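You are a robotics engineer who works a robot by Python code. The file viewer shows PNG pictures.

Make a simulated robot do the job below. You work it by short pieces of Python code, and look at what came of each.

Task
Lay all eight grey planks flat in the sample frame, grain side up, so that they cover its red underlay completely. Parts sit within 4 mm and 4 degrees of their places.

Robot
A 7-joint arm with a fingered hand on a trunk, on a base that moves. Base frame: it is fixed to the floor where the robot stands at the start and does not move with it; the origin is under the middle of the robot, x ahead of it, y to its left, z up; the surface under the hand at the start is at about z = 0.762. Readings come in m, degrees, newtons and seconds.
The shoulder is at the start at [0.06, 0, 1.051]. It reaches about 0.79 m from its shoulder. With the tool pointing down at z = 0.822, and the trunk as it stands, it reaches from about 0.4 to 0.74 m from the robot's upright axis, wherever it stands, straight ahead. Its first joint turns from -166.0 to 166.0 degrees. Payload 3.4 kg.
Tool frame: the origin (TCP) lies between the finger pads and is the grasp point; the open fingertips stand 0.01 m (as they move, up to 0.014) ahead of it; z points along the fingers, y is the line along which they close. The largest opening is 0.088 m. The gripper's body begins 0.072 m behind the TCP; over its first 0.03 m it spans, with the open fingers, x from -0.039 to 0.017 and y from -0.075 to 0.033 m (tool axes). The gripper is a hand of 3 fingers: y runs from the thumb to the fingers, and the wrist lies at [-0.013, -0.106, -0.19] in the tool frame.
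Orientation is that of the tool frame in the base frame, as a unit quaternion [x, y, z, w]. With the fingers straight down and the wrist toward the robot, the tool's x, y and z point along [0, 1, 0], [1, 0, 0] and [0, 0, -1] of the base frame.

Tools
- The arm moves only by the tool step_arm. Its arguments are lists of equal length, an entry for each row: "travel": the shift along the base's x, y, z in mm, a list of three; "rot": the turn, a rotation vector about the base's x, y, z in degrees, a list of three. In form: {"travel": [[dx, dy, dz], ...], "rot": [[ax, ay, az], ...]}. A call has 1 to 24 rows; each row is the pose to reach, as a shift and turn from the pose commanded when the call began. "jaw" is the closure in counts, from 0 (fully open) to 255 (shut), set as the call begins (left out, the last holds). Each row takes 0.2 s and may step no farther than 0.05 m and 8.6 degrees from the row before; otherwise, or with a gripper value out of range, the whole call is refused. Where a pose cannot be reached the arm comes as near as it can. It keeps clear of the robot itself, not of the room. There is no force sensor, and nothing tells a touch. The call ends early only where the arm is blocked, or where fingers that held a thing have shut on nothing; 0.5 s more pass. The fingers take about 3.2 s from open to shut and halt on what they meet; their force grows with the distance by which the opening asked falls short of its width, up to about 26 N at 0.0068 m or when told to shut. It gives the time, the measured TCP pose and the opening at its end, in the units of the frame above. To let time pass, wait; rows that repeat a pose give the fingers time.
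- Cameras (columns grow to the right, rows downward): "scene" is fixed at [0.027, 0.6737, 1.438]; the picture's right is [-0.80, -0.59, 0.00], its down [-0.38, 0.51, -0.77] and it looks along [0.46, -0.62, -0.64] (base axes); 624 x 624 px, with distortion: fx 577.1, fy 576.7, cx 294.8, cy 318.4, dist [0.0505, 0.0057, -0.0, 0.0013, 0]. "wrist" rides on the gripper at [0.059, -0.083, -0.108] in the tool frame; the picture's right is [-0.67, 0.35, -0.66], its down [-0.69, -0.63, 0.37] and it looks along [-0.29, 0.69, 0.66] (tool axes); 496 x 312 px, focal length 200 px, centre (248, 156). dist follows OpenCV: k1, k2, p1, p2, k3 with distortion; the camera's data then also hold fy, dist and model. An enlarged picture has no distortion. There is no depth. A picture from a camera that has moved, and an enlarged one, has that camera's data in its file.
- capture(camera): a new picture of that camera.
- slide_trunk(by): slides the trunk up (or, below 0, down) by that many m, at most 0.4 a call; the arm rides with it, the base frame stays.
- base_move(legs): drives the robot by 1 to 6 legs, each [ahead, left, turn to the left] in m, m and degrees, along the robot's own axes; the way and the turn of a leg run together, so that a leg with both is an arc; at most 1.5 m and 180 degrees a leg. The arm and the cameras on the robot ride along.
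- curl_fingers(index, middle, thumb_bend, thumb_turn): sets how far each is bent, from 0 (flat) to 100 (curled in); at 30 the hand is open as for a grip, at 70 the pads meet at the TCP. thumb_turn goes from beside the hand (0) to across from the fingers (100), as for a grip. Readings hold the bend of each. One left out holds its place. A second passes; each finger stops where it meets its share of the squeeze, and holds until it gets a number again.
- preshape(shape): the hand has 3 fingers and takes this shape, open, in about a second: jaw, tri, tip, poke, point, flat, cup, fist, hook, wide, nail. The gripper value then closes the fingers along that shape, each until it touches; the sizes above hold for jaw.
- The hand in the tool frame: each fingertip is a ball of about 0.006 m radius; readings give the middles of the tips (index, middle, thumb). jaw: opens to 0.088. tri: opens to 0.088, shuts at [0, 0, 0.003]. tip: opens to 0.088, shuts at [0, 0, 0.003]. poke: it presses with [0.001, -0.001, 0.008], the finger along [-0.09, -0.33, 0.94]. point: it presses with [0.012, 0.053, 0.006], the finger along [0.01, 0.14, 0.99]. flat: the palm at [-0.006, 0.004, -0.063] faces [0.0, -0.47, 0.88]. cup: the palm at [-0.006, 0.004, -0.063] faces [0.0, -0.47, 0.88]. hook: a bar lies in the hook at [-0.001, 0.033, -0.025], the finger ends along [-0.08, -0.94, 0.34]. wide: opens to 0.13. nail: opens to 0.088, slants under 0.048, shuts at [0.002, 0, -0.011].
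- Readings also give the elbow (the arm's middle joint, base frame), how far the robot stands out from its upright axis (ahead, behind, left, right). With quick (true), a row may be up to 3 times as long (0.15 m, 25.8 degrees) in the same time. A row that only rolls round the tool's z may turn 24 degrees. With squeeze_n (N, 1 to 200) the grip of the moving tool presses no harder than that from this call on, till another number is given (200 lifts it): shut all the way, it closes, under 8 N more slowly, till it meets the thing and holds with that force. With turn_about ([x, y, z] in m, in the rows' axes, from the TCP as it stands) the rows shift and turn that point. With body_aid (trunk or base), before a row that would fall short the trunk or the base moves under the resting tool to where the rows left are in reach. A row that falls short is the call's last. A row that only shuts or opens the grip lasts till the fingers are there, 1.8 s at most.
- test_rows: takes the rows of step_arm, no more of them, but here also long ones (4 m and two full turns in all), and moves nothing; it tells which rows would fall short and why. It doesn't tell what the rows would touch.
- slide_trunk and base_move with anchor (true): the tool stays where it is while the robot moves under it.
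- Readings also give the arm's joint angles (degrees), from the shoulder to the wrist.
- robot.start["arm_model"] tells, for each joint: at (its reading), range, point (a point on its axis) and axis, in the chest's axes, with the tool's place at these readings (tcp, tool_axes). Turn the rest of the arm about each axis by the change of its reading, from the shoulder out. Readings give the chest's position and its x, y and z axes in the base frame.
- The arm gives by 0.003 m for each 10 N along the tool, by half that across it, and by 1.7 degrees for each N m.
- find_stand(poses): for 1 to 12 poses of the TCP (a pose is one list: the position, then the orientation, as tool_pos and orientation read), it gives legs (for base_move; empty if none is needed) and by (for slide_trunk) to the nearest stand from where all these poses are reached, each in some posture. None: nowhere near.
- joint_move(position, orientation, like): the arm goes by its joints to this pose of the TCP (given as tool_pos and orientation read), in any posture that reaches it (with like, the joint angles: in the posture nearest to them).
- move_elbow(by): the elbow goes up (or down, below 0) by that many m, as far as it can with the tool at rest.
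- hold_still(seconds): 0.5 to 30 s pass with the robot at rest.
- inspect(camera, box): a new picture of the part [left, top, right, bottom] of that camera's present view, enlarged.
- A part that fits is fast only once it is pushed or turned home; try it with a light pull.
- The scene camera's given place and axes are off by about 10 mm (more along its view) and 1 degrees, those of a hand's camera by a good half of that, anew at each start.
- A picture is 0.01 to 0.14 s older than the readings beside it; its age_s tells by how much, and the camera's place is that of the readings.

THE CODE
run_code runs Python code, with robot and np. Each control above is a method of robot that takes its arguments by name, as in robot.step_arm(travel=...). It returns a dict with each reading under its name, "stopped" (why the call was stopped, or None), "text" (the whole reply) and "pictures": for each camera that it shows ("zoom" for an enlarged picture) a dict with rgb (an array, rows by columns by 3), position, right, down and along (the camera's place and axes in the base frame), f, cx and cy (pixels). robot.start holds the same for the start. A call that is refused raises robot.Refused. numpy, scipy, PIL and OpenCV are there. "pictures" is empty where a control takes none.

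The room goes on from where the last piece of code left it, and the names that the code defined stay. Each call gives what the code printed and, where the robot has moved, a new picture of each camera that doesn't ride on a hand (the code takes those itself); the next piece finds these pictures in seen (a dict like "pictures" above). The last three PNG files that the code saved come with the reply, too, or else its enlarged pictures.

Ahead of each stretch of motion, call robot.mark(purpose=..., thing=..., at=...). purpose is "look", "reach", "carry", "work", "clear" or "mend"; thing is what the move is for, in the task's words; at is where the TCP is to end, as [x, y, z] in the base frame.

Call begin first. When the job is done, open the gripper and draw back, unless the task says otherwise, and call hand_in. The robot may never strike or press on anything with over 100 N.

Request:
begin()

```text
The code runs in /workdir/runs/start0.
t: 0.0
tool_pos: [0.4445, 0.1003, 1.0927]
orientation: [0.707, 0.707, 0.001, -0.001]
width: 0.0876
shape: jaw
bend: [30.0, 30.0, 30.0, 97.0]
fingertips: [[0.0062, 0.0496, 0.0017], [-0.0096, 0.0498, 0.003], [0.0004, -0.0489, 0.0]]
joint angles: [-11.3, -11.7, 5.3, 113.6, -13.1, 43.1, 23.6]
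elbow: [0.0421, 0.0006, 1.3127]
trunk travel left (down, up): [-0.524, 0.066]
robot x, y, heading: [-0.0014, 0.0011, -0.2]
stands out: [0.508, 0.245, 0.24, 0.236]
chest position: [-0.0008, -0.0, 1.0498]
chest axes: [[1.0, 0.0, 0.0006], [0.0, 1.0, -0.0007], [-0.0006, 0.0007, 1.0]]
at 0 s; pictures: scene
```

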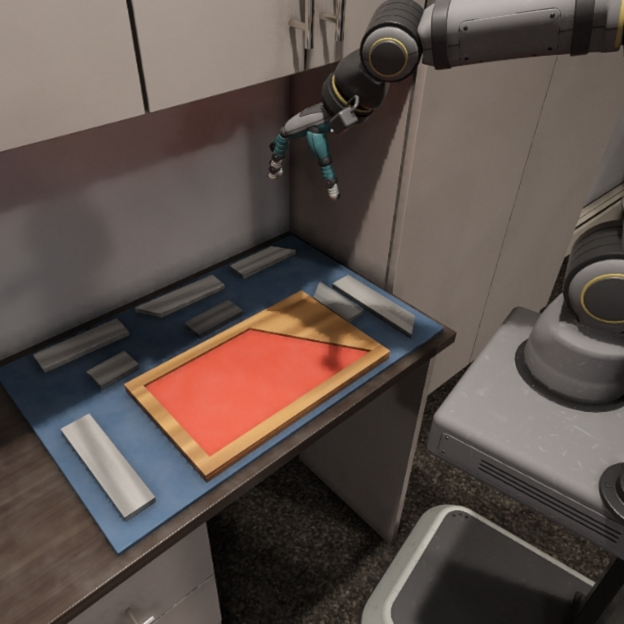

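```python
from PIL import Image
import cv2, json
print({k:(v if k not in('pictures','text') else None) for k,v in robot.start.items()})
def save(p,name,scale=1):
    im=Image.fromarray(p['rgb'] if isinstance(p,dict) else p)
    if scale!=1: im=im.resize((int(im.width*scale),int(im.height*scale)),Image.LANCZOS)
    im.save(name)
def meta(p): return {k:v for k,v in p.items() if k!='rgb'}
s0=robot.capture(camera='scene')['pictures']['scene']; print(meta(s0))
w0=robot.capture(camera='wrist')['pictures']['wrist']; print(meta(w0))
z0=robot.inspect(camera='scene',box=[0,170,460,590])['pictures']['zoom']; print(meta(z0),z0['rgb'].shape)
save(w0,'w0.png',2); save(z0,'z0.png',2)
```

```text
{'stopped': None, 'text': None, 't': 0.0, 'tool_pos': [0.4445, 0.1003, 1.0927], 'orientation': [0.707, 0.707, 0.001, -0.001], 'width': 0.0876, 'shape': 'jaw', 'bend': [30.0, 30.0, 30.0, 97.0], 'fingertips': [[0.0062, 0.0496, 0.0017], [-0.0096, 0.0498, 0.003], [0.0004, -0.0489, 0.0]], 'joint angles': [-11.3, -11.7, 5.3, 113.6, -13.1, 43.1, 23.6], 'elbow': [0.0421, 0.0006, 1.3127], 'trunk travel left (down, up)': [-0.524, 0.066], 'robot x, y, heading': [-0.0014, 0.0011, -0.2], 'stands out': [0.508, 0.245, 0.24, 0.236], 'chest position': [-0.0008, -0.0, 1.0498], 'chest axes': [[1.0, 0.0, 0.0006], [0.0, 1.0, -0.0007], [-0.0006, 0.0007, 1.0]], 'pictures': None, 'arm_model': {'at': [-11.28, -11.69, 5.26, 113.55, -13.14, 43.08, 23.56], 'range': [[-164.0, 164.0], [-84.0, 118.0], [-147.0, 147.0], [2.0, 147.0], [-164.0, 164.0], [-115.0, 115.0], [-172.0, 172.0]], 'point': [[0.0605, -0.0006, -0.1532], [0.0606, -0.0007, 0.0003], [0.0451, -0.0038, 0.0768], [0.0412, -0.0016, 0.2622], [0.1412, 0.0282, 0.2752], [0.3396, 0.0859, 0.2315], [0.3817, 0.0859, 0.1756]], 'axis': [[-0.0006, 0.0007, -1.0], [-0.1956, 0.9807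, 0.0008], [-0.1981, -0.0403, 0.9794], [-0.2828, 0.959, -0.0178], [0.9395, 0.2732, -0.2068], [-0.3194, 0.9168, -0.2397], [0.6014, 0.0006, -0.7989]], 'slides': [False, False, False, False, False, False, False], 'tcp': [0.4454, 0.0987, 0.0417], 'tool_axes': [[-0.0001, 1.0, 0.0007], [1.0, 0.0001, -0.0005], [-0.0005, 0.0007, -1.0]]}}
{'position': array([0.027 , 0.6737, 1.438 ]), 'right': array([-0.8038, -0.5949,  0.    ]), 'down': array([-0.3802,  0.5138, -0.769 ]), 'along': array([ 0.4575, -0.6182, -0.6392]), 'f': 577.1, 'cx': 294.8, 'cy': 318.4, 'fy': 576.7, 'dist': array([ 0.0505,  0.0057, -0.    ,  0.0013,  0.    ]), 'model': 'radial', 'age_s': 0.02}
{'position': array([0.3605, 0.1591, 1.1993]), 'right': array([ 0.3486, -0.6699,  0.6556]), 'down': array([-0.6299, -0.6854, -0.3654]), 'along': array([ 0.6941, -0.2855, -0.6609]), 'f': 199.8, 'cx': 248.0, 'cy': 156.0, 'age_s': 0.02}
{'position': array([0.027 , 0.6737, 1.438 ]), 'right': array([-0.8038, -0.5949,  0.    ]), 'down': array([-0.3802,  0.5138, -0.769 ]), 'along': array([ 0.4575, -0.6182, -0.6392]), 'f': 790.4, 'cx': 398.9, 'cy': 229.2, 'age_s': 0.02} (624, 624, 3)
at 0 s; pictures: w0.png, z0.png
```

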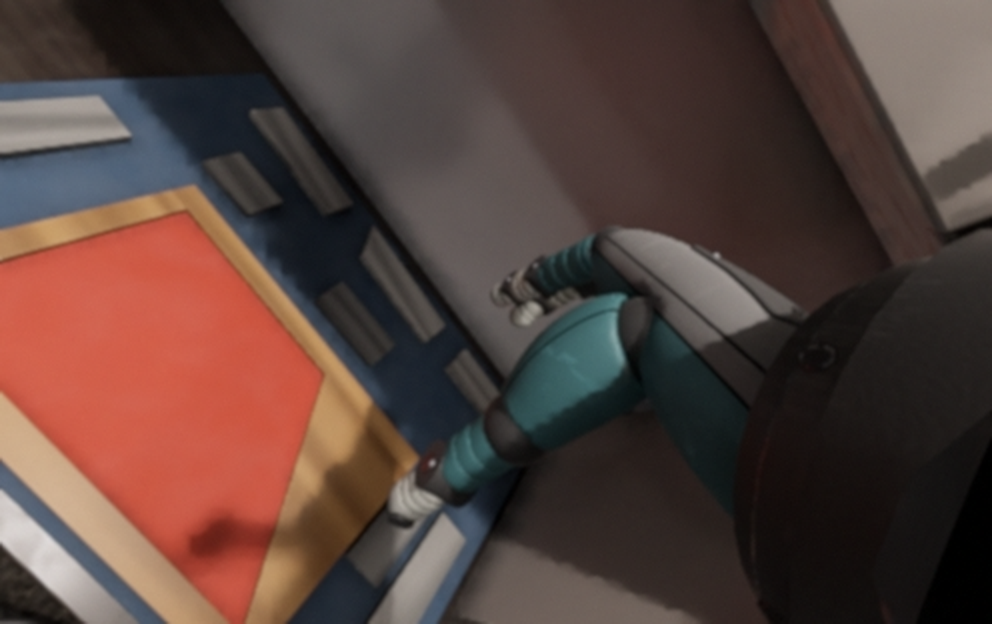

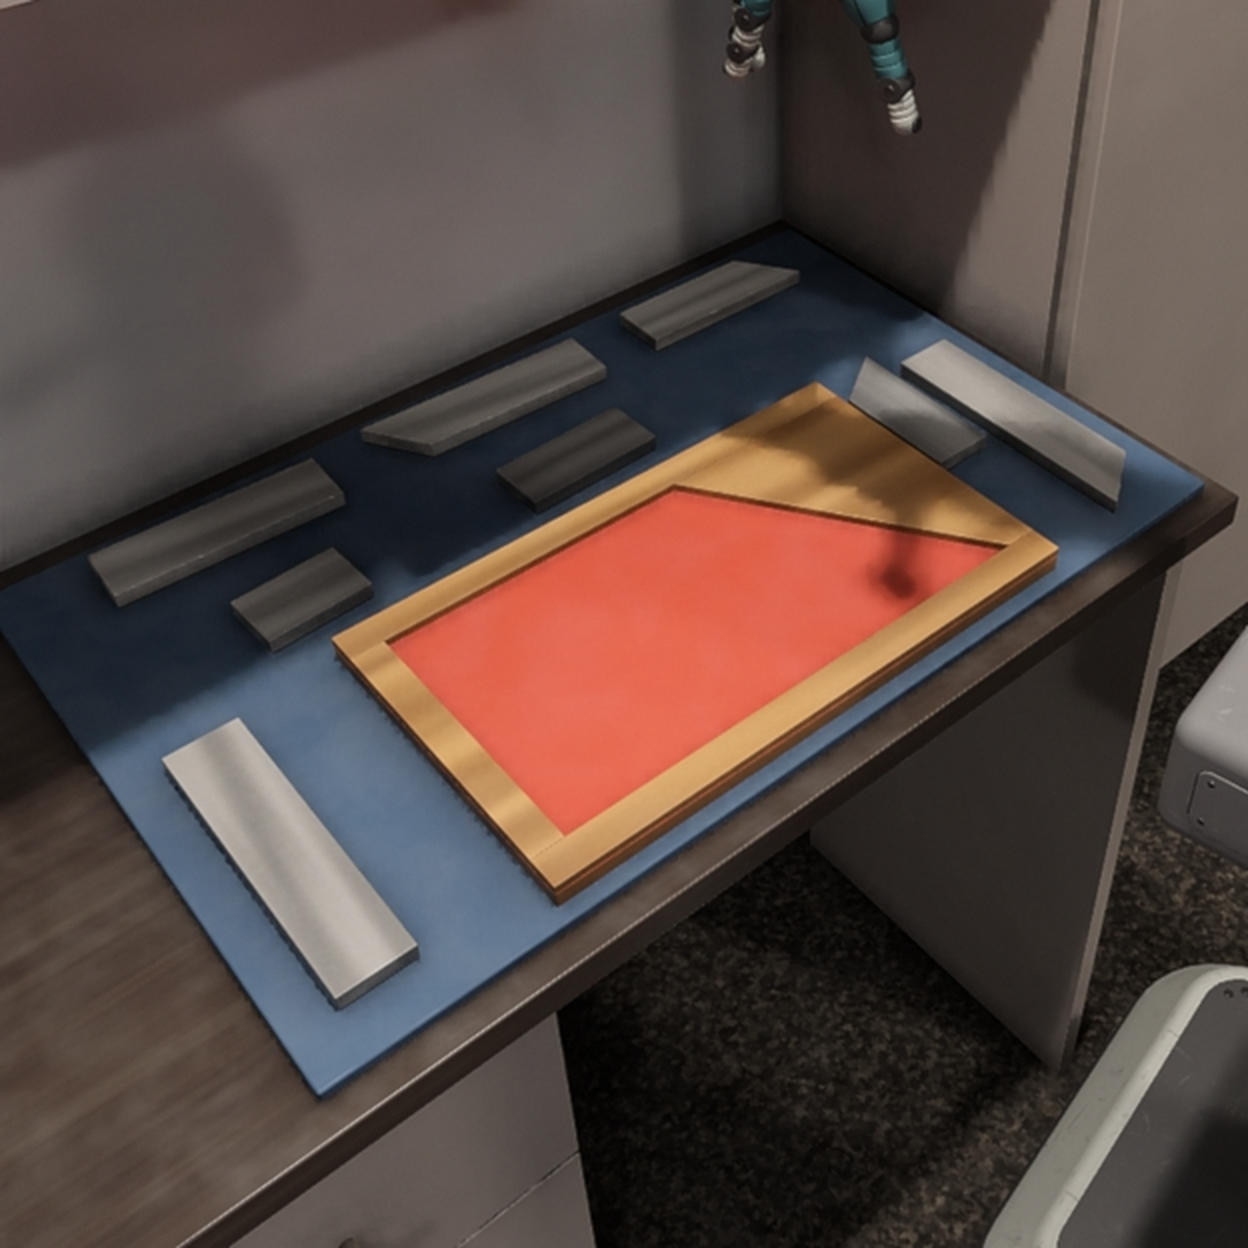

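```python
def proj(c,P):
    P=np.asarray(P,float); d=P-c['position']
    x=d@c['right'];y=d@c['down'];z=d@c['along']
    x=x/z;y=y/z
    if 'dist' in c:
        k1,k2,p1,p2,k3=c['dist']; r2=x*x+y*y; f=1+k1*r2+k2*r2*r2+k3*r2**3
        x,y=x*f+2*p1*x*y+p2*(r2+2*x*x), y*f+p1*(r2+2*y*y)+2*p2*x*y
    return np.stack([c['f']*x+c['cx'],c.get('fy',c['f'])*y+c['cy']],-1)
def ray(c,uv):
    uv=np.asarray(uv,float)
    x=(uv[...,0]-c['cx'])/c['f']; y=(uv[...,1]-c['cy'])/c.get('fy',c['f'])
    if 'dist' in c:
        k1,k2,p1,p2,k3=c['dist']; x0,y0=x,y
        for i in range(10):
            r2=x*x+y*y; f=1+k1*r2+k2*r2*r2+k3*r2**3
            x,y=(x0-(2*p1*x*y+p2*(r2+2*x*x)))/f,(y0-(p1*(r2+2*y*y)+2*p2*x*y))/f
    return x[...,None]*c['right']+y[...,None]*c['down']+c['along']
def back(c,uv,z):
    r=ray(c,uv); t=(z-c['position'][2])/r[...,2]
    return c['position']+r*t[...,None]
def zoom(box,cam='scene'): return robot.inspect(camera=cam,box=[int(b) for b in box])['pictures']['zoom']
boxes={'A':[48,405,168,525],'B':[28,295,143,410],'D':[130,245,250,365],'F':[210,215,314,319],'G':[308,250,422,364]}
Z={k:zoom(b) for k,b in boxes.items()}
for k in Z: print(k,meta(Z[k]))
def gam(a,g=0.6): return (255*(a/255.)**g).astype(np.uint8)
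for k in 'ABD': save(gam(Z[k]['rgb'],0.7),f'z{k}.png',2)
```

```text
A {'position': array([0.027 , 0.6737, 1.438 ]), 'right': array([-0.8038, -0.5949,  0.    ]), 'down': array([-0.3802,  0.5138, -0.769 ]), 'along': array([ 0.4575, -0.6182, -0.6392]), 'f': 3020.9, 'cx': 1281.8, 'cy': -449.6, 'age_s': 0.02}
B {'position': array([0.027 , 0.6737, 1.438 ]), 'right': array([-0.8038, -0.5949,  0.    ]), 'down': array([-0.3802,  0.5138, -0.769 ]), 'along': array([ 0.4575, -0.6182, -0.6392]), 'f': 3141.1, 'cx': 1443.0, 'cy': 126.8, 'age_s': 0.02}
D {'position': array([0.027 , 0.6737, 1.438 ]), 'right': array([-0.8038, -0.5949,  0.    ]), 'down': array([-0.3802,  0.5138, -0.769 ]), 'along': array([ 0.4575, -0.6182, -0.6392]), 'f': 3000.0, 'cx': 855.5, 'cy': 381.5, 'age_s': 0.02}
F {'position': array([0.027 , 0.6737, 1.438 ]), 'right': array([-0.8038, -0.5949,  0.    ]), 'down': array([-0.3802,  0.5138, -0.769 ]), 'along': array([ 0.4575, -0.6182, -0.6392]), 'f': 3464.5, 'cx': 508.9, 'cy': 620.2, 'age_s': 0.02}
G {'position': array([0.027 , 0.6737, 1.438 ]), 'right': array([-0.8038, -0.5949,  0.    ]), 'down': array([-0.3802,  0.5138, -0.769 ]), 'along': array([ 0.4575, -0.6182, -0.6392]), 'f': 3159.4, 'cx': -71.2, 'cy': 374.1, 'age_s': 0.02}
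at 0 s; pictures: zA.png, zB.png, zD.png
```

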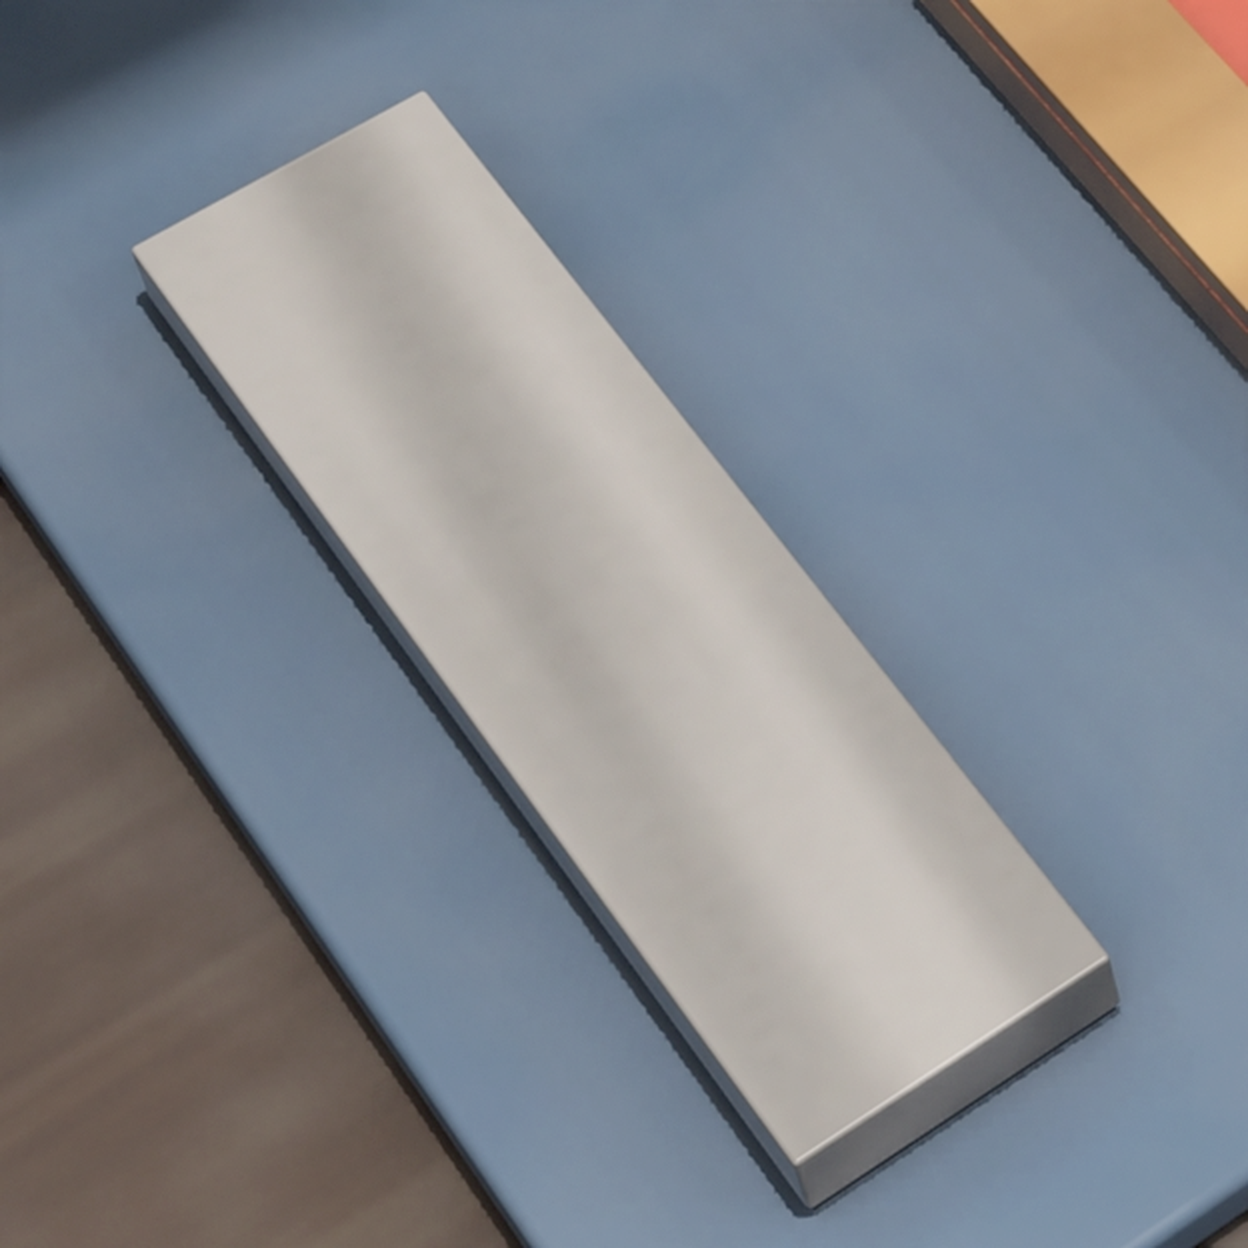

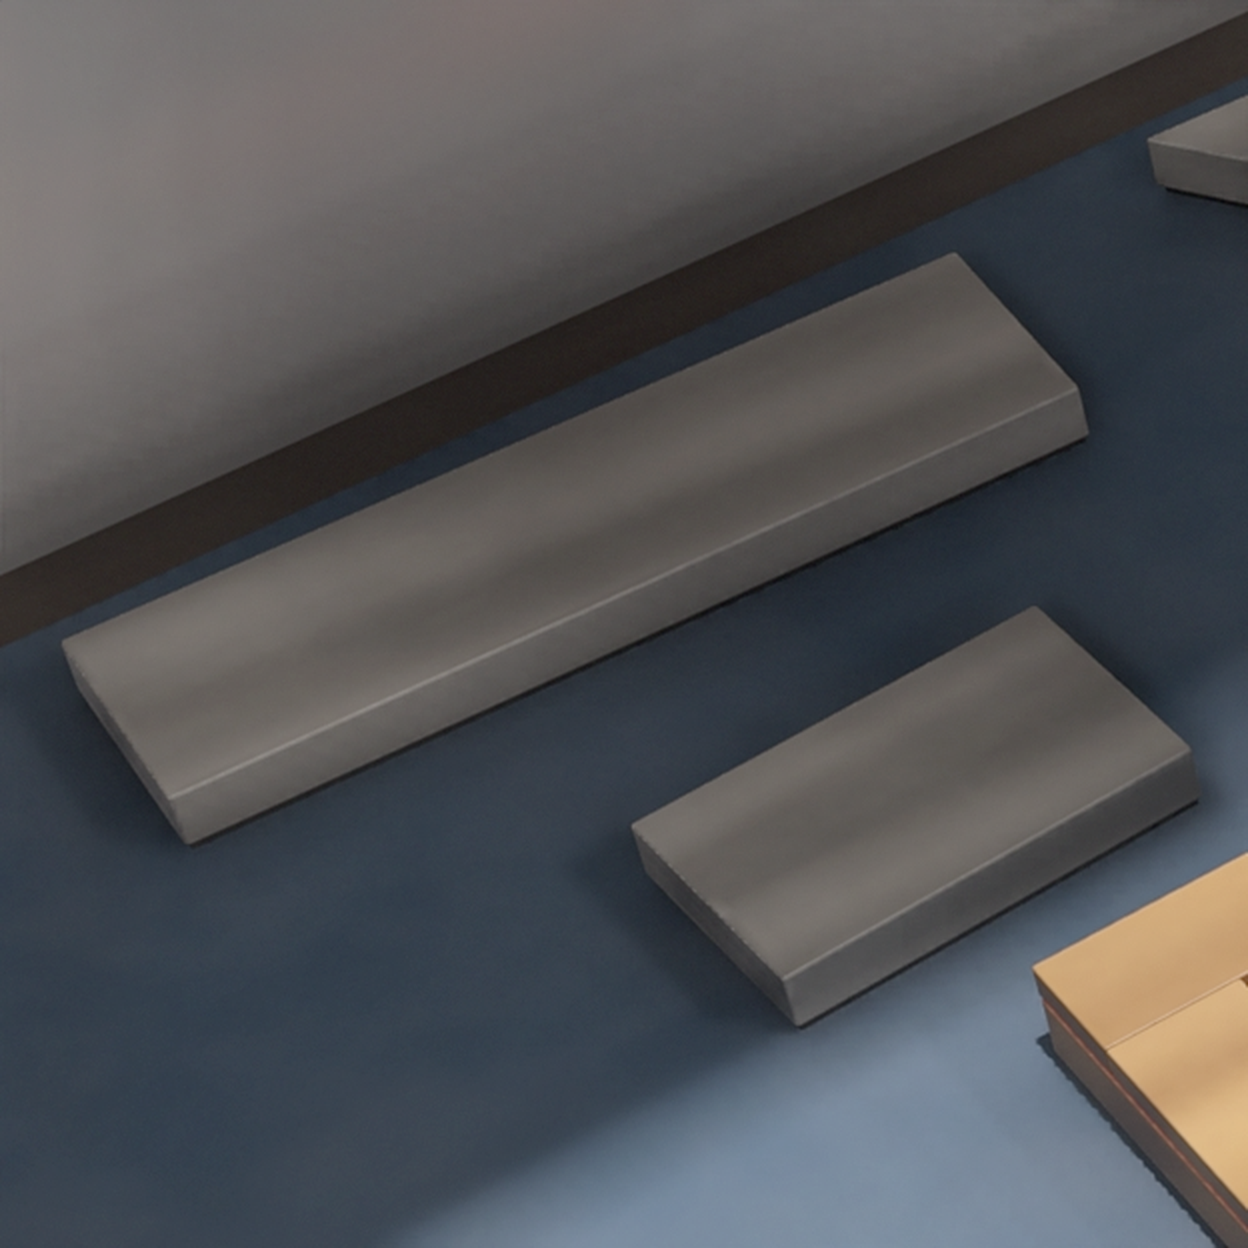

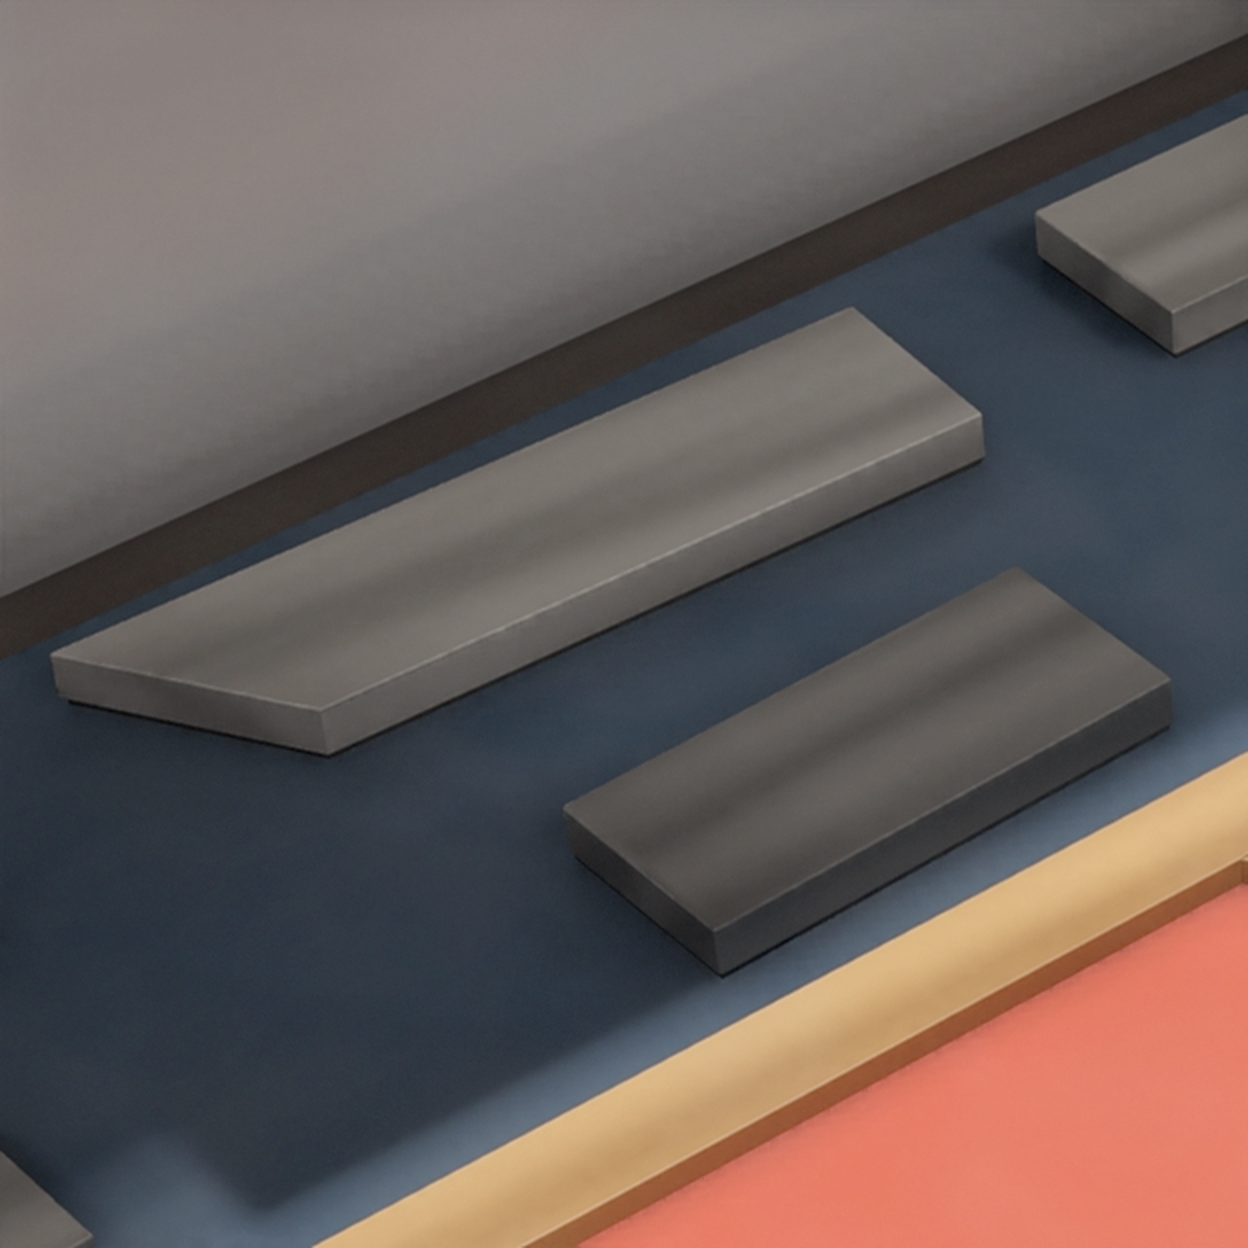

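```python
boxes2={'f1':[115,365,235,485],'f2':[225,280,329,384],'f3':[296,285,400,389]}
for k,b in boxes2.items(): Z[k]=zoom(b)
for k in ['F','G','f1']: save(gam(Z[k]['rgb'],0.7),f'z{k}.png',2)
```

```text
at 0 s; pictures: zF.png, zG.png, zf1.png
```

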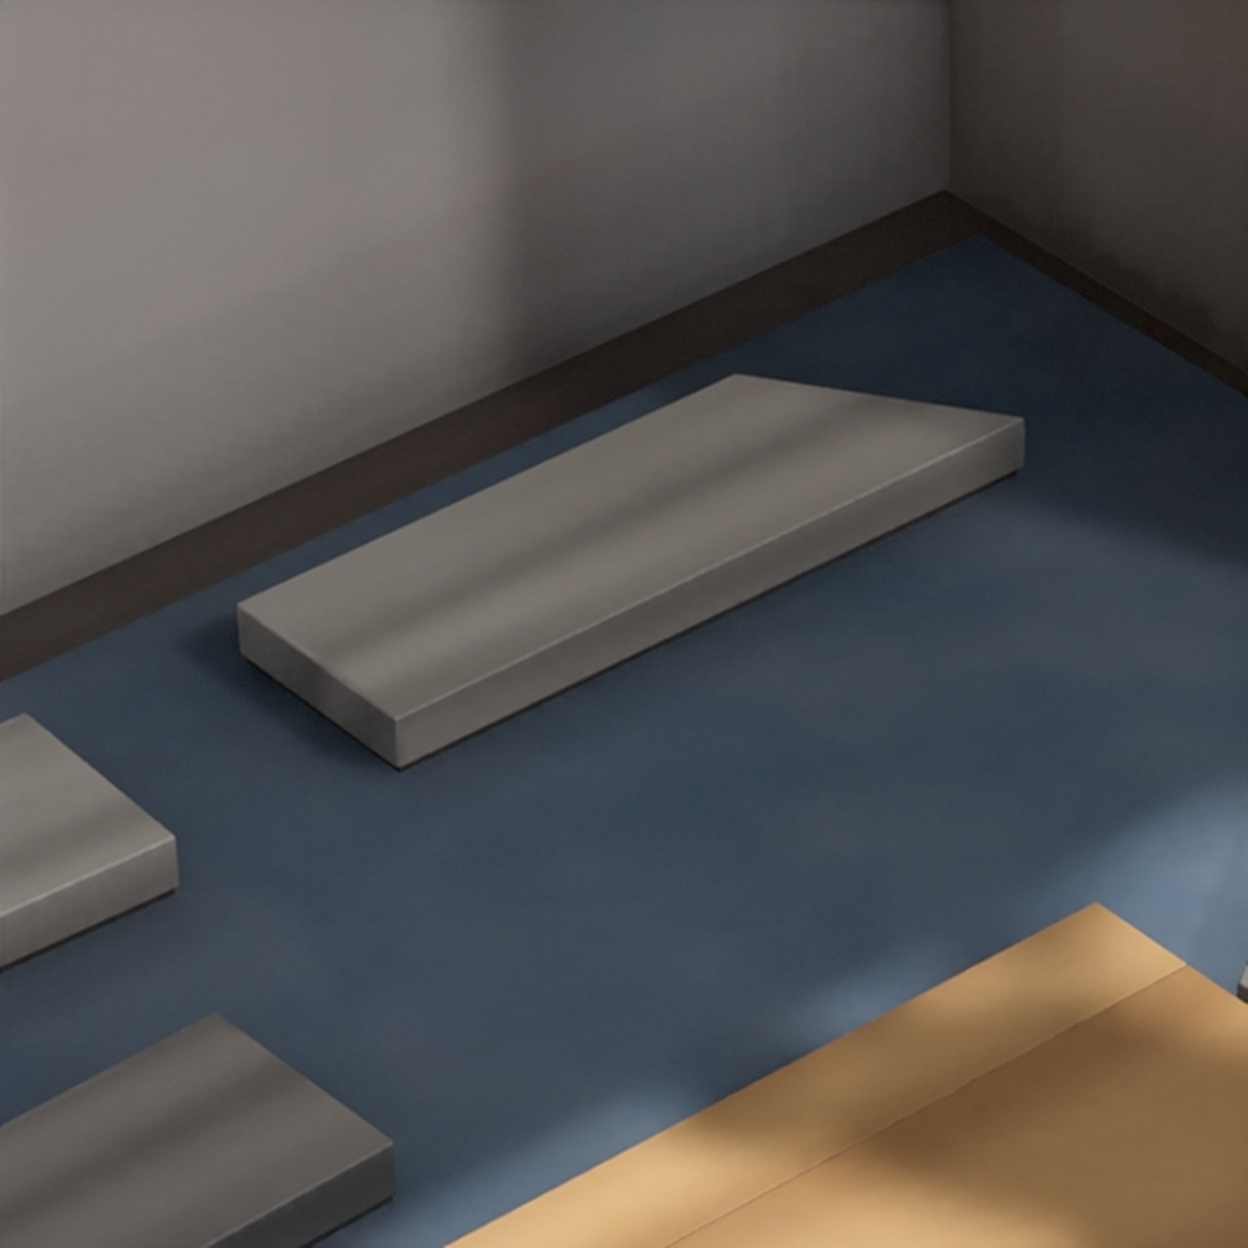

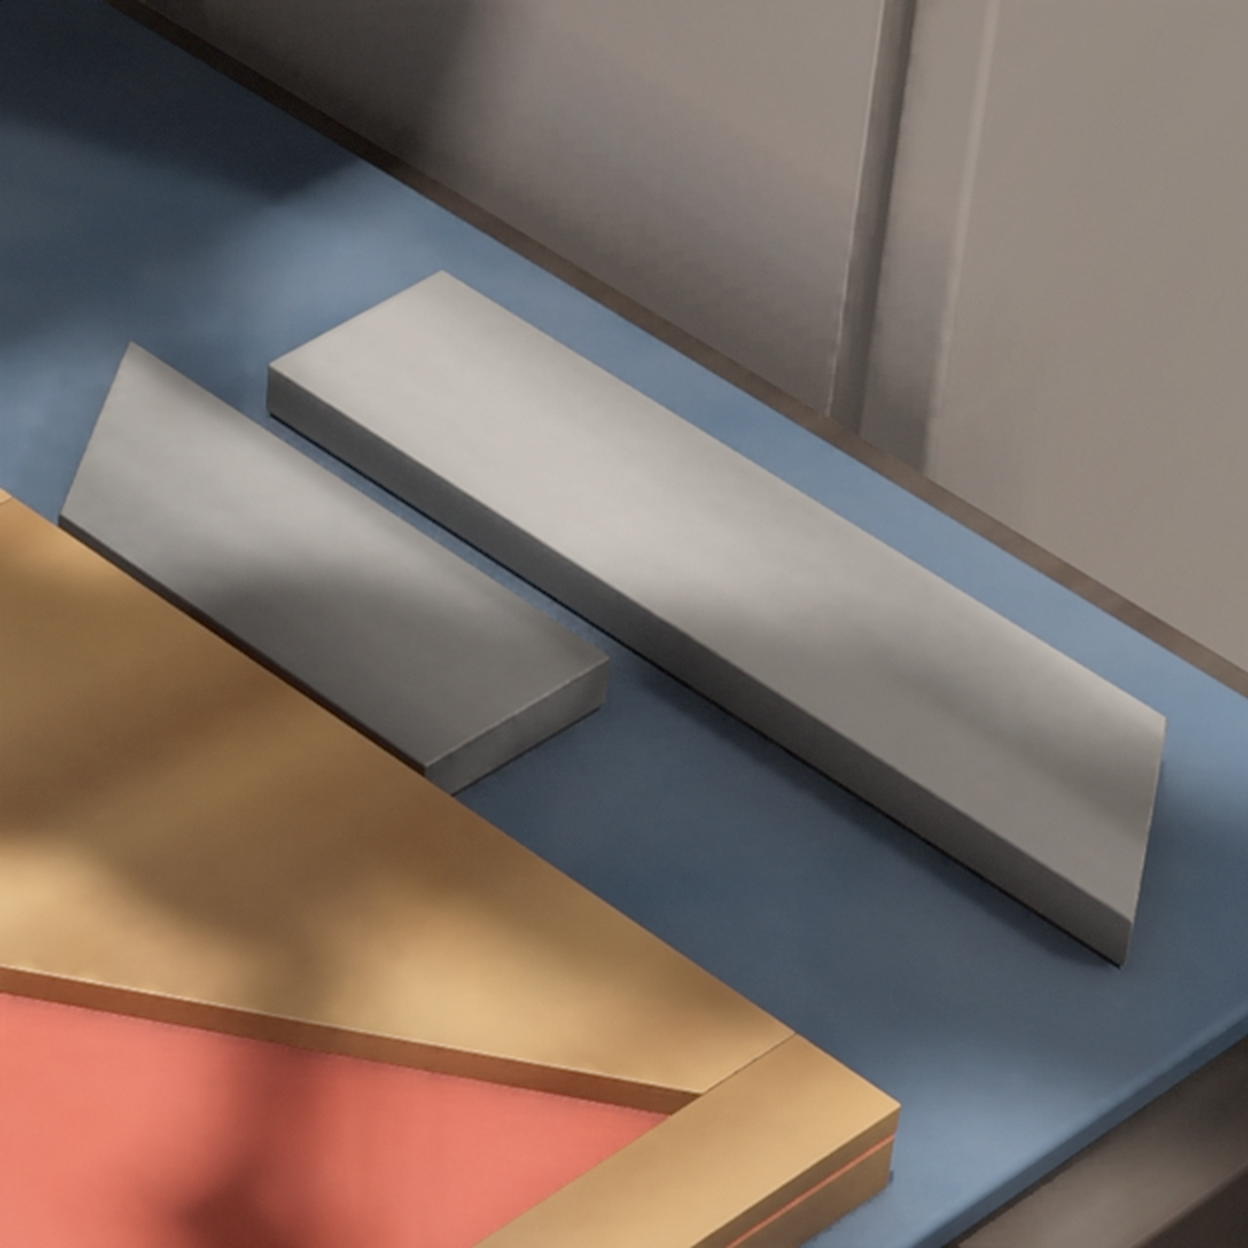

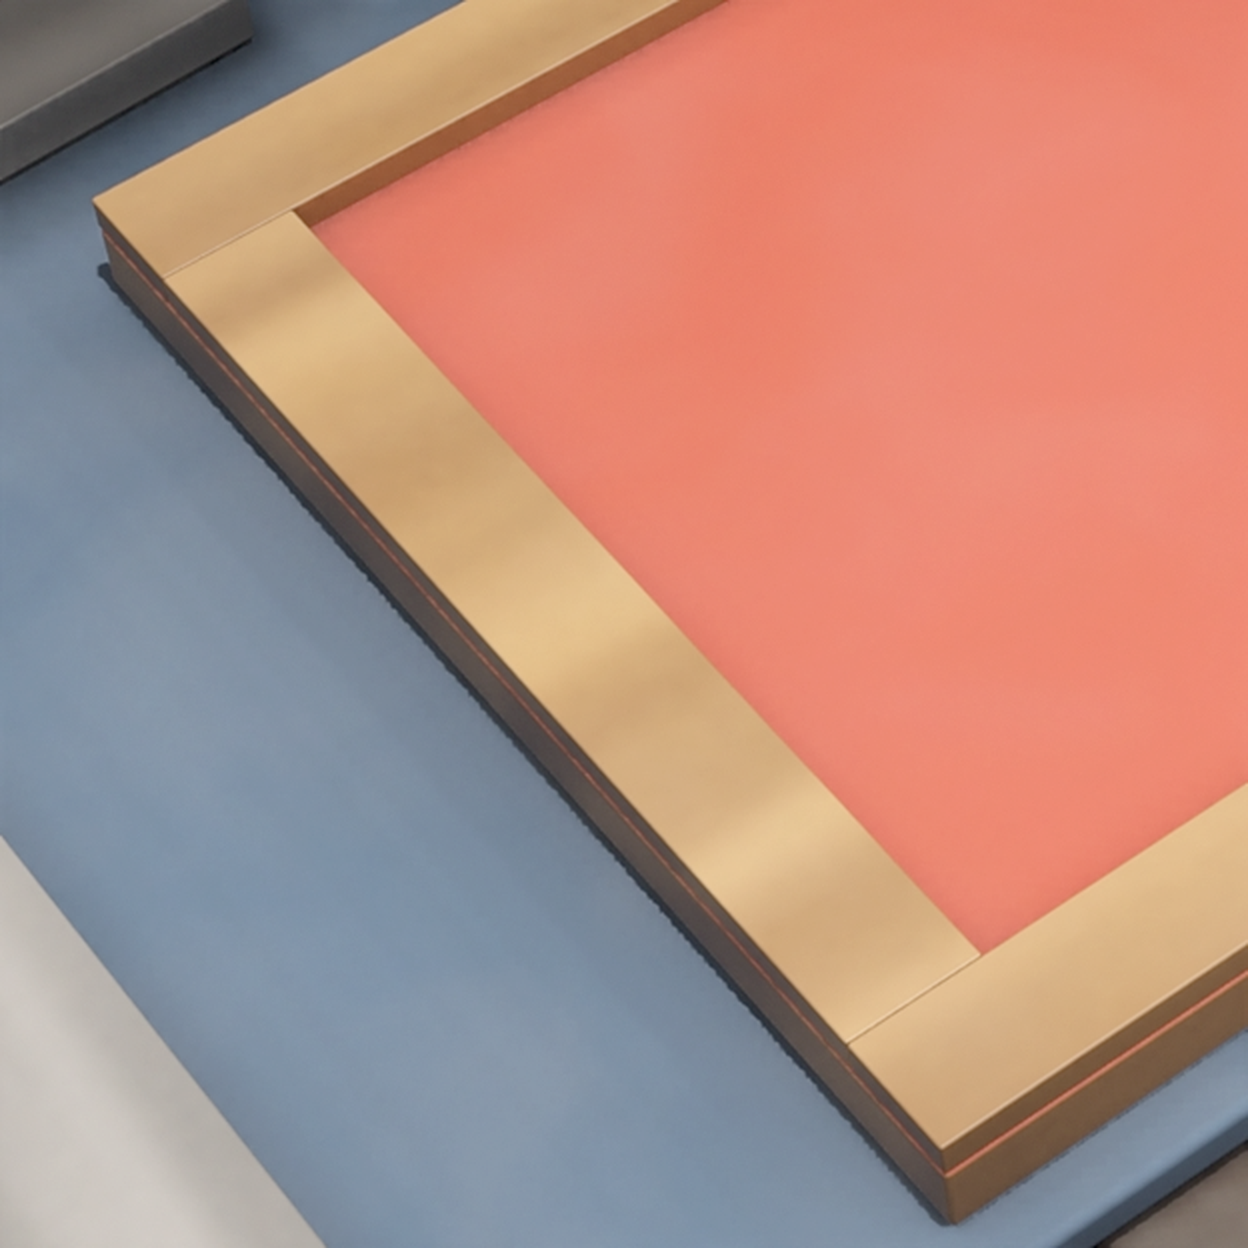

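```python
Z['hand']=zoom([255,105,359,209])
for k in ['f2','f3','hand']: save(gam(Z[k]['rgb'],0.7),f'z{k}.png',2)
```

```text
at 0 s; pictures: zf2.png, zf3.png, zhand.png
```

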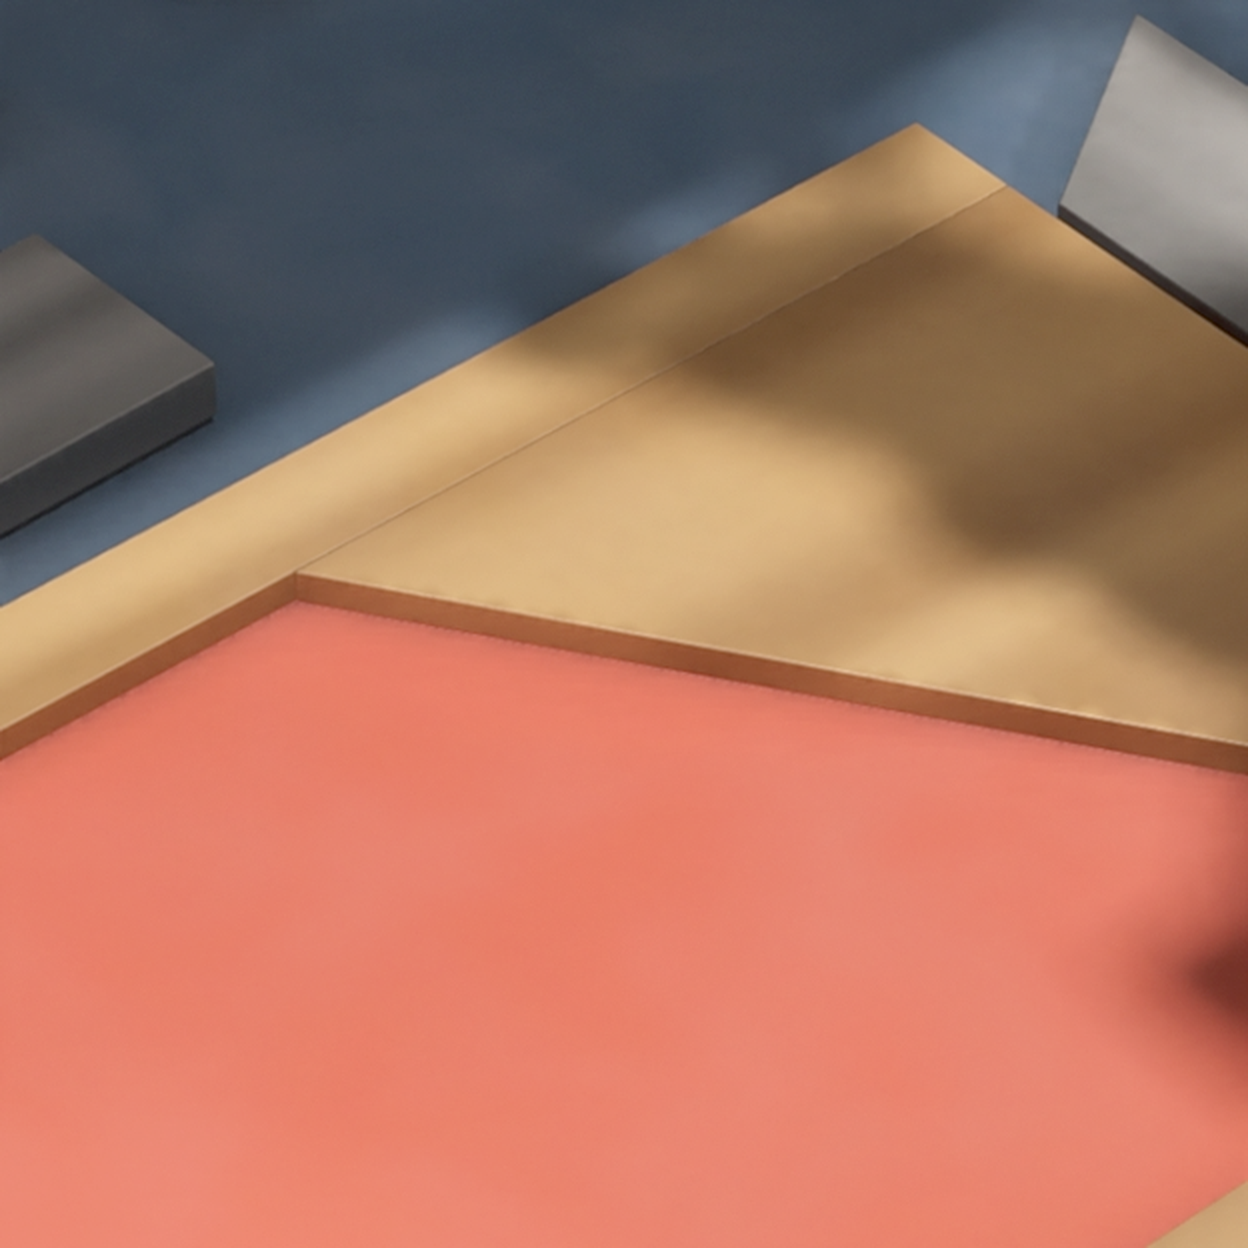

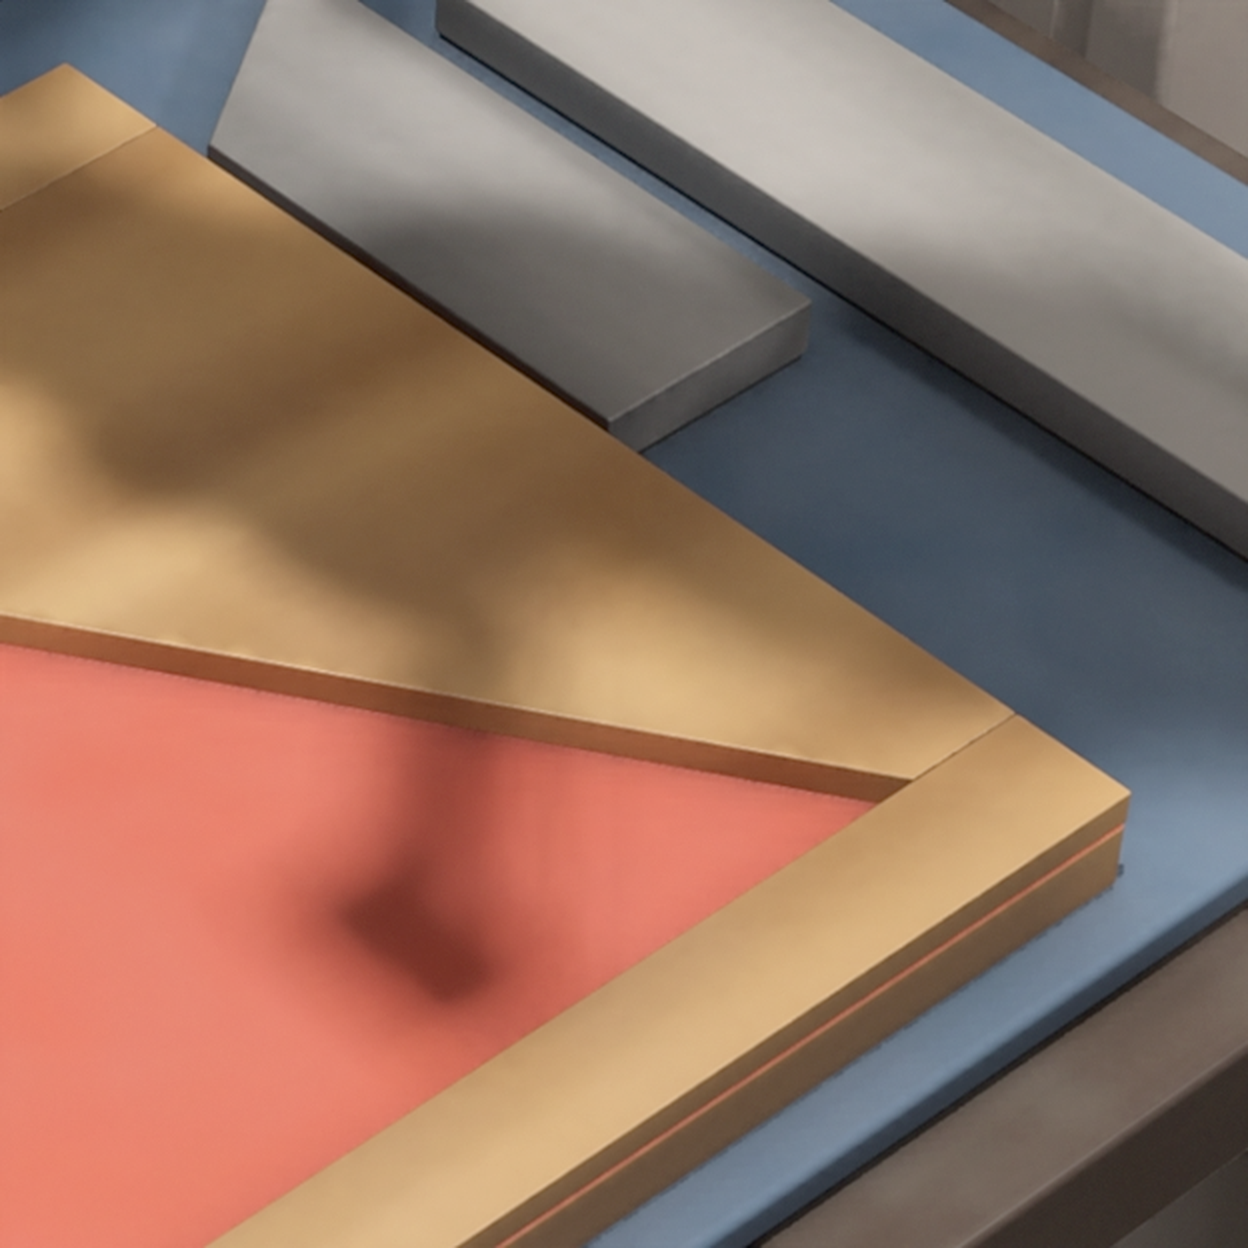

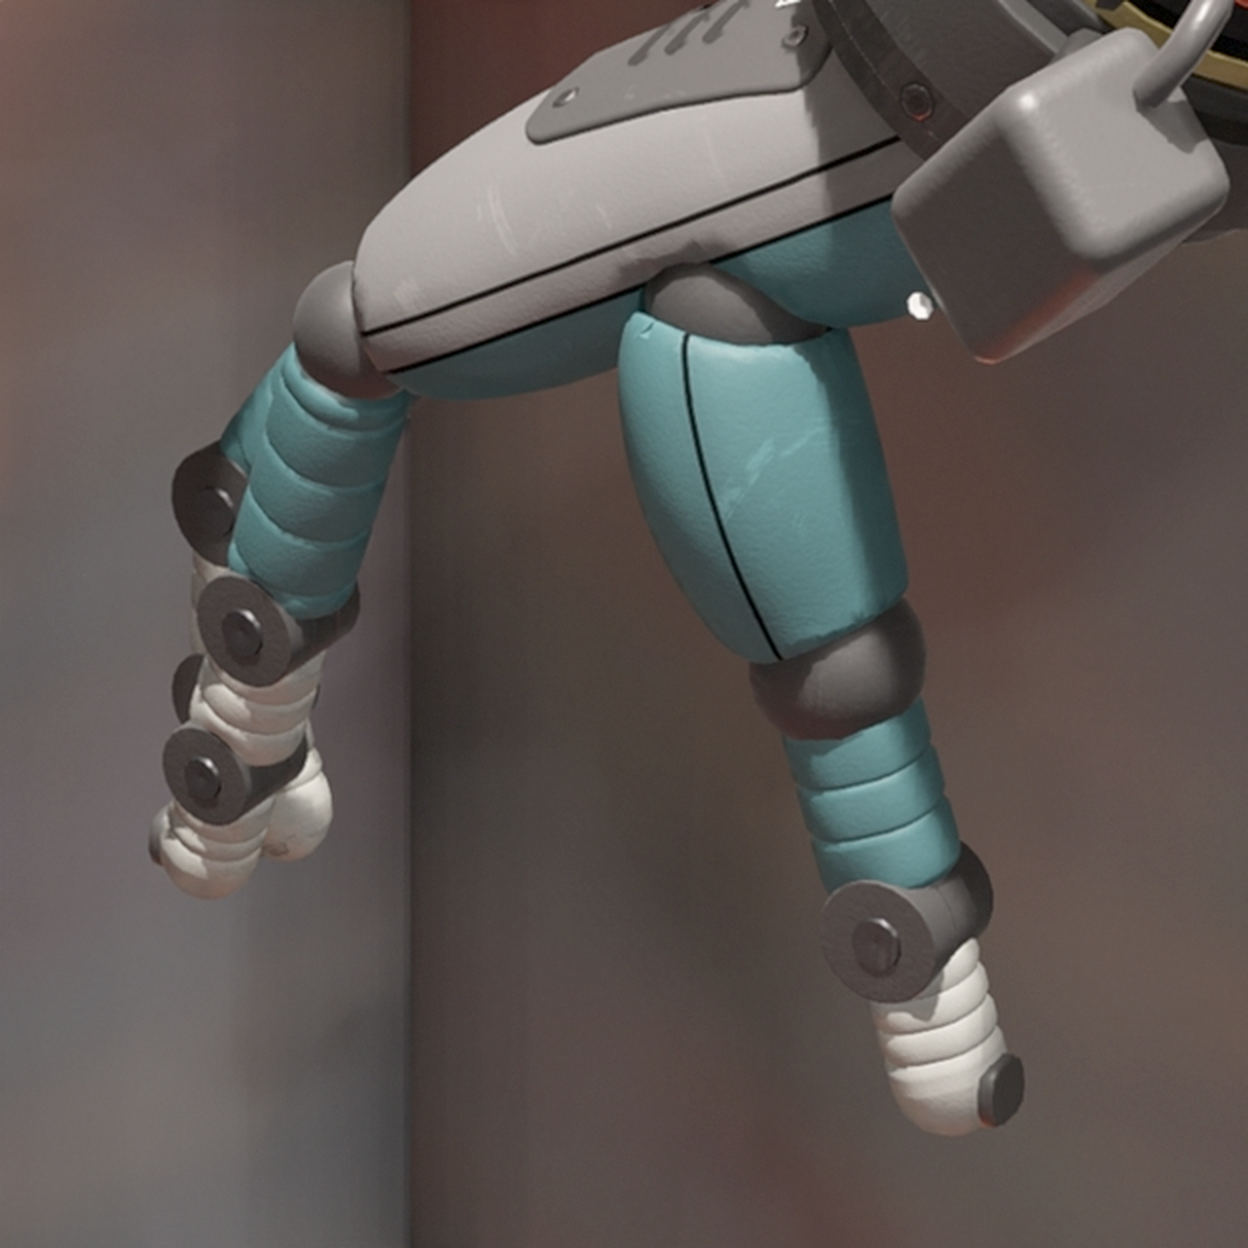

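```python
np.set_printoptions(precision=4,suppress=True,linewidth=160)
top={'A':('A',[(132,250),(424,90),(1109,958),(796,1163)]),
'B':('B',[(62,643),(954,252),(1077,386),(172,798)]),
'C':('B',[(631,826),(1034,604),(1191,748),(785,979)]),
'D':('D',[(51,656),(852,306),(982,413),(324,711)]),
'E':('D',[(564,809),(1017,566),(1170,678),(715,930)]),
'F':('F',[(237,605),(735,373),(1025,418),(396,719)]),
'G':('G',[(59,515),(131,341),(609,657),(427,768)]),
'H':('G',[(269,364),(442,269),(1166,718),(1132,923)])}
P0={}
for k,(zk,pts) in top.items():
    P=back(Z[zk],np.array(pts)/2,0.774); P0[k]=P
    print(k,P[:,:2].round(4).tolist(),[round(1000*np.linalg.norm(P[i]-P[(i+1)%4]),1) for i in range(4)])
fin=[('f1',(294,209)),('f2',(297,571)),('f3',(914,780)),('f1',(981,955))]
fout=[('f1',(93,202)),('f2',(917,122)),('f3',(1131,793)),('f1',(943,1149))]
for f in (fin,fout):
    P=np.array([back(Z[z],np.array(p)/2,0.778) for z,p in f]); print(P,[round(1000*np.linalg.norm(P[i]-P[(i+1)%4]),1) for i in range(4)])
# heights
def hdiff(c,pt,pb,zt):
    P=back(c,np.array(pt)/2,zt); hs=np.linspace(0,0.03,601)
    e=[np.linalg.norm(proj(c,P-[0,0,h])*2-pb) for h in hs]; i=np.argmin(e); return hs[i],e[i]
print(hdiff(Z['A'],(796,1163),(811,1212),.774),hdiff(Z['B'],(785,979),(800,1028),.774),hdiff(Z['D'],(715,930),(723,978),.774))
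print('frame',hdiff(Z['f1'],(943,1149),(955,1224),.778),hdiff(Z['f1'],(943,1149),(947,1174),.778),hdiff(Z['f2'],(297,571),(298,600),.778))
print('wall corner',back(Z['F'],np.array([945,190])/2,0.76), back(Z['B'],np.array([0,577])/2,0.76), back(Z['G'],np.array([1248,668])/2,0.76))
from scipy.spatial.transform import Rotation as Rot
R0=Rot.from_quat(robot.start['orientation']); tips=R0.apply(robot.start['fingertips'])+robot.start['tool_pos']
print(proj(Z['hand'],tips)*2)
WZ={}
for k,b in {'a':[0,20,190,140],'b':[100,100,290,220],'c':[80,192,270,312]}.items():
    WZ[k]=zoom(b,'wrist'); print(WZ[k]['rgb'].shape,meta(WZ[k])); save(gam(WZ[k]['rgb'],0.7),f'wz{k}.png',2)
```

```text
A [[0.6261, 0.4361], [0.6171, 0.393], [0.4321, 0.4333], [0.4415, 0.4758]] [np.float64(44.0), np.float64(189.3), np.float64(43.5), np.float64(188.8)]
B [[0.7958, 0.3654], [0.7594, 0.2213], [0.7169, 0.2319], [0.7531, 0.3758]] [np.float64(148.6), np.float64(43.8), np.float64(148.4), np.float64(44.0)]
C [[0.693, 0.3387], [0.6824, 0.2705], [0.6386, 0.2777], [0.6494, 0.3454]] [np.float64(69.0), np.float64(44.4), np.float64(68.5), np.float64(44.1)]
D [[0.7559, 0.1824], [0.7149, 0.0194], [0.672, 0.0303], [0.7058, 0.1644]] [np.float64(168.1), np.float64(44.3), np.float64(138.3), np.float64(53.3)]
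E [[0.6531, 0.1585], [0.6358, 0.0613], [0.5928, 0.0694], [0.6103, 0.166]] [np.float64(98.7), np.float64(43.8), np.float64(98.2), np.float64(43.4)]
F [[0.7077, -0.0249], [0.6848, -0.1313], [0.6351, -0.1501], [0.6646, -0.0156]] [np.float64(108.9), np.float64(53.2), np.float64(137.7), np.float64(44.0)]
G [[0.5117, -0.0395], [0.5306, -0.0887], [0.4154, -0.0625], [0.4243, -0.0199]] [np.float64(52.7), np.float64(118.2), np.float64(43.5), np.float64(89.6)]
H [[0.507, -0.0976], [0.4979, -0.1404], [0.333, -0.1035], [0.3134, -0.0541]] [np.float64(43.7), np.float64(169.0), np.float64(53.1), np.float64(198.4)]
[[0.5928 0.3079 0.778 ]
 [0.5479 0.1027 0.778 ]
 [0.3458 0.0249 0.778 ]
 [0.4161 0.3468 0.778 ]] [np.float64(210.0), np.float64(216.5), np.float64(329.5), np.float64(180.9)]
[[ 0.6183  0.3249  0.778 ]
 [ 0.5392 -0.0396  0.778 ]
 [ 0.3201  0.0092  0.778 ]
 [ 0.3992  0.3722  0.778 ]] [np.float64(373.0), np.float64(224.4), np.float64(371.5), np.float64(224.1)]
(np.float64(0.010899999999999998), np.float64(1.774500102394221)) (np.float64(0.010299999999999998), np.float64(0.34200733518490306)) (np.float64(0.010849999999999999), np.float64(0.9827641880446473))
frame (np.float64(0.01655), np.float64(0.5524959494084783)) (np.float64(0.0055), np.float64(0.3065980287185407)) (np.float64(0.00565), np.float64(1.1381098929714735))
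wall corner [ 0.7062 -0.2212  0.76  ] [0.8333 0.3556 0.76  ] [ 0.3345 -0.1402  0.76  ]
[[141.9931 770.442 ]
 [227.02   732.0731]
 [894.571  978.0746]]
(312, 496, 3) {'position': array([0.3605, 0.1591, 1.1993]), 'right': array([ 0.3486, -0.6699,  0.6556]), 'down': array([-0.6299, -0.6854, -0.3654]), 'along': array([ 0.6941, -0.2855, -0.6609]), 'f': 519.6, 'cx': 644.8, 'cy': 353.6, 'age_s': 0.02}
(312, 496, 3) {'position': array([0.3605, 0.1591, 1.1993]), 'right': array([ 0.3486, -0.6699,  0.6556]), 'down': array([-0.6299, -0.6854, -0.3654]), 'along': array([ 0.6941, -0.2855, -0.6609]), 'f': 519.6, 'cx': 385.8, 'cy': 145.6, 'age_s': 0.02}
(312, 496, 3) {'position': array([0.3605, 0.1591, 1.1993]), 'right': array([ 0.3486, -0.6699,  0.6556]), 'down': array([-0.6299, -0.6854, -0.3654]), 'along': array([ 0.6941, -0.2855, -0.6609]), 'f': 519.6, 'cx': 437.8, 'cy': -93.6, 'age_s': 0.02}
at 0 s; pictures: wza.png, wzb.png, wzc.png
```

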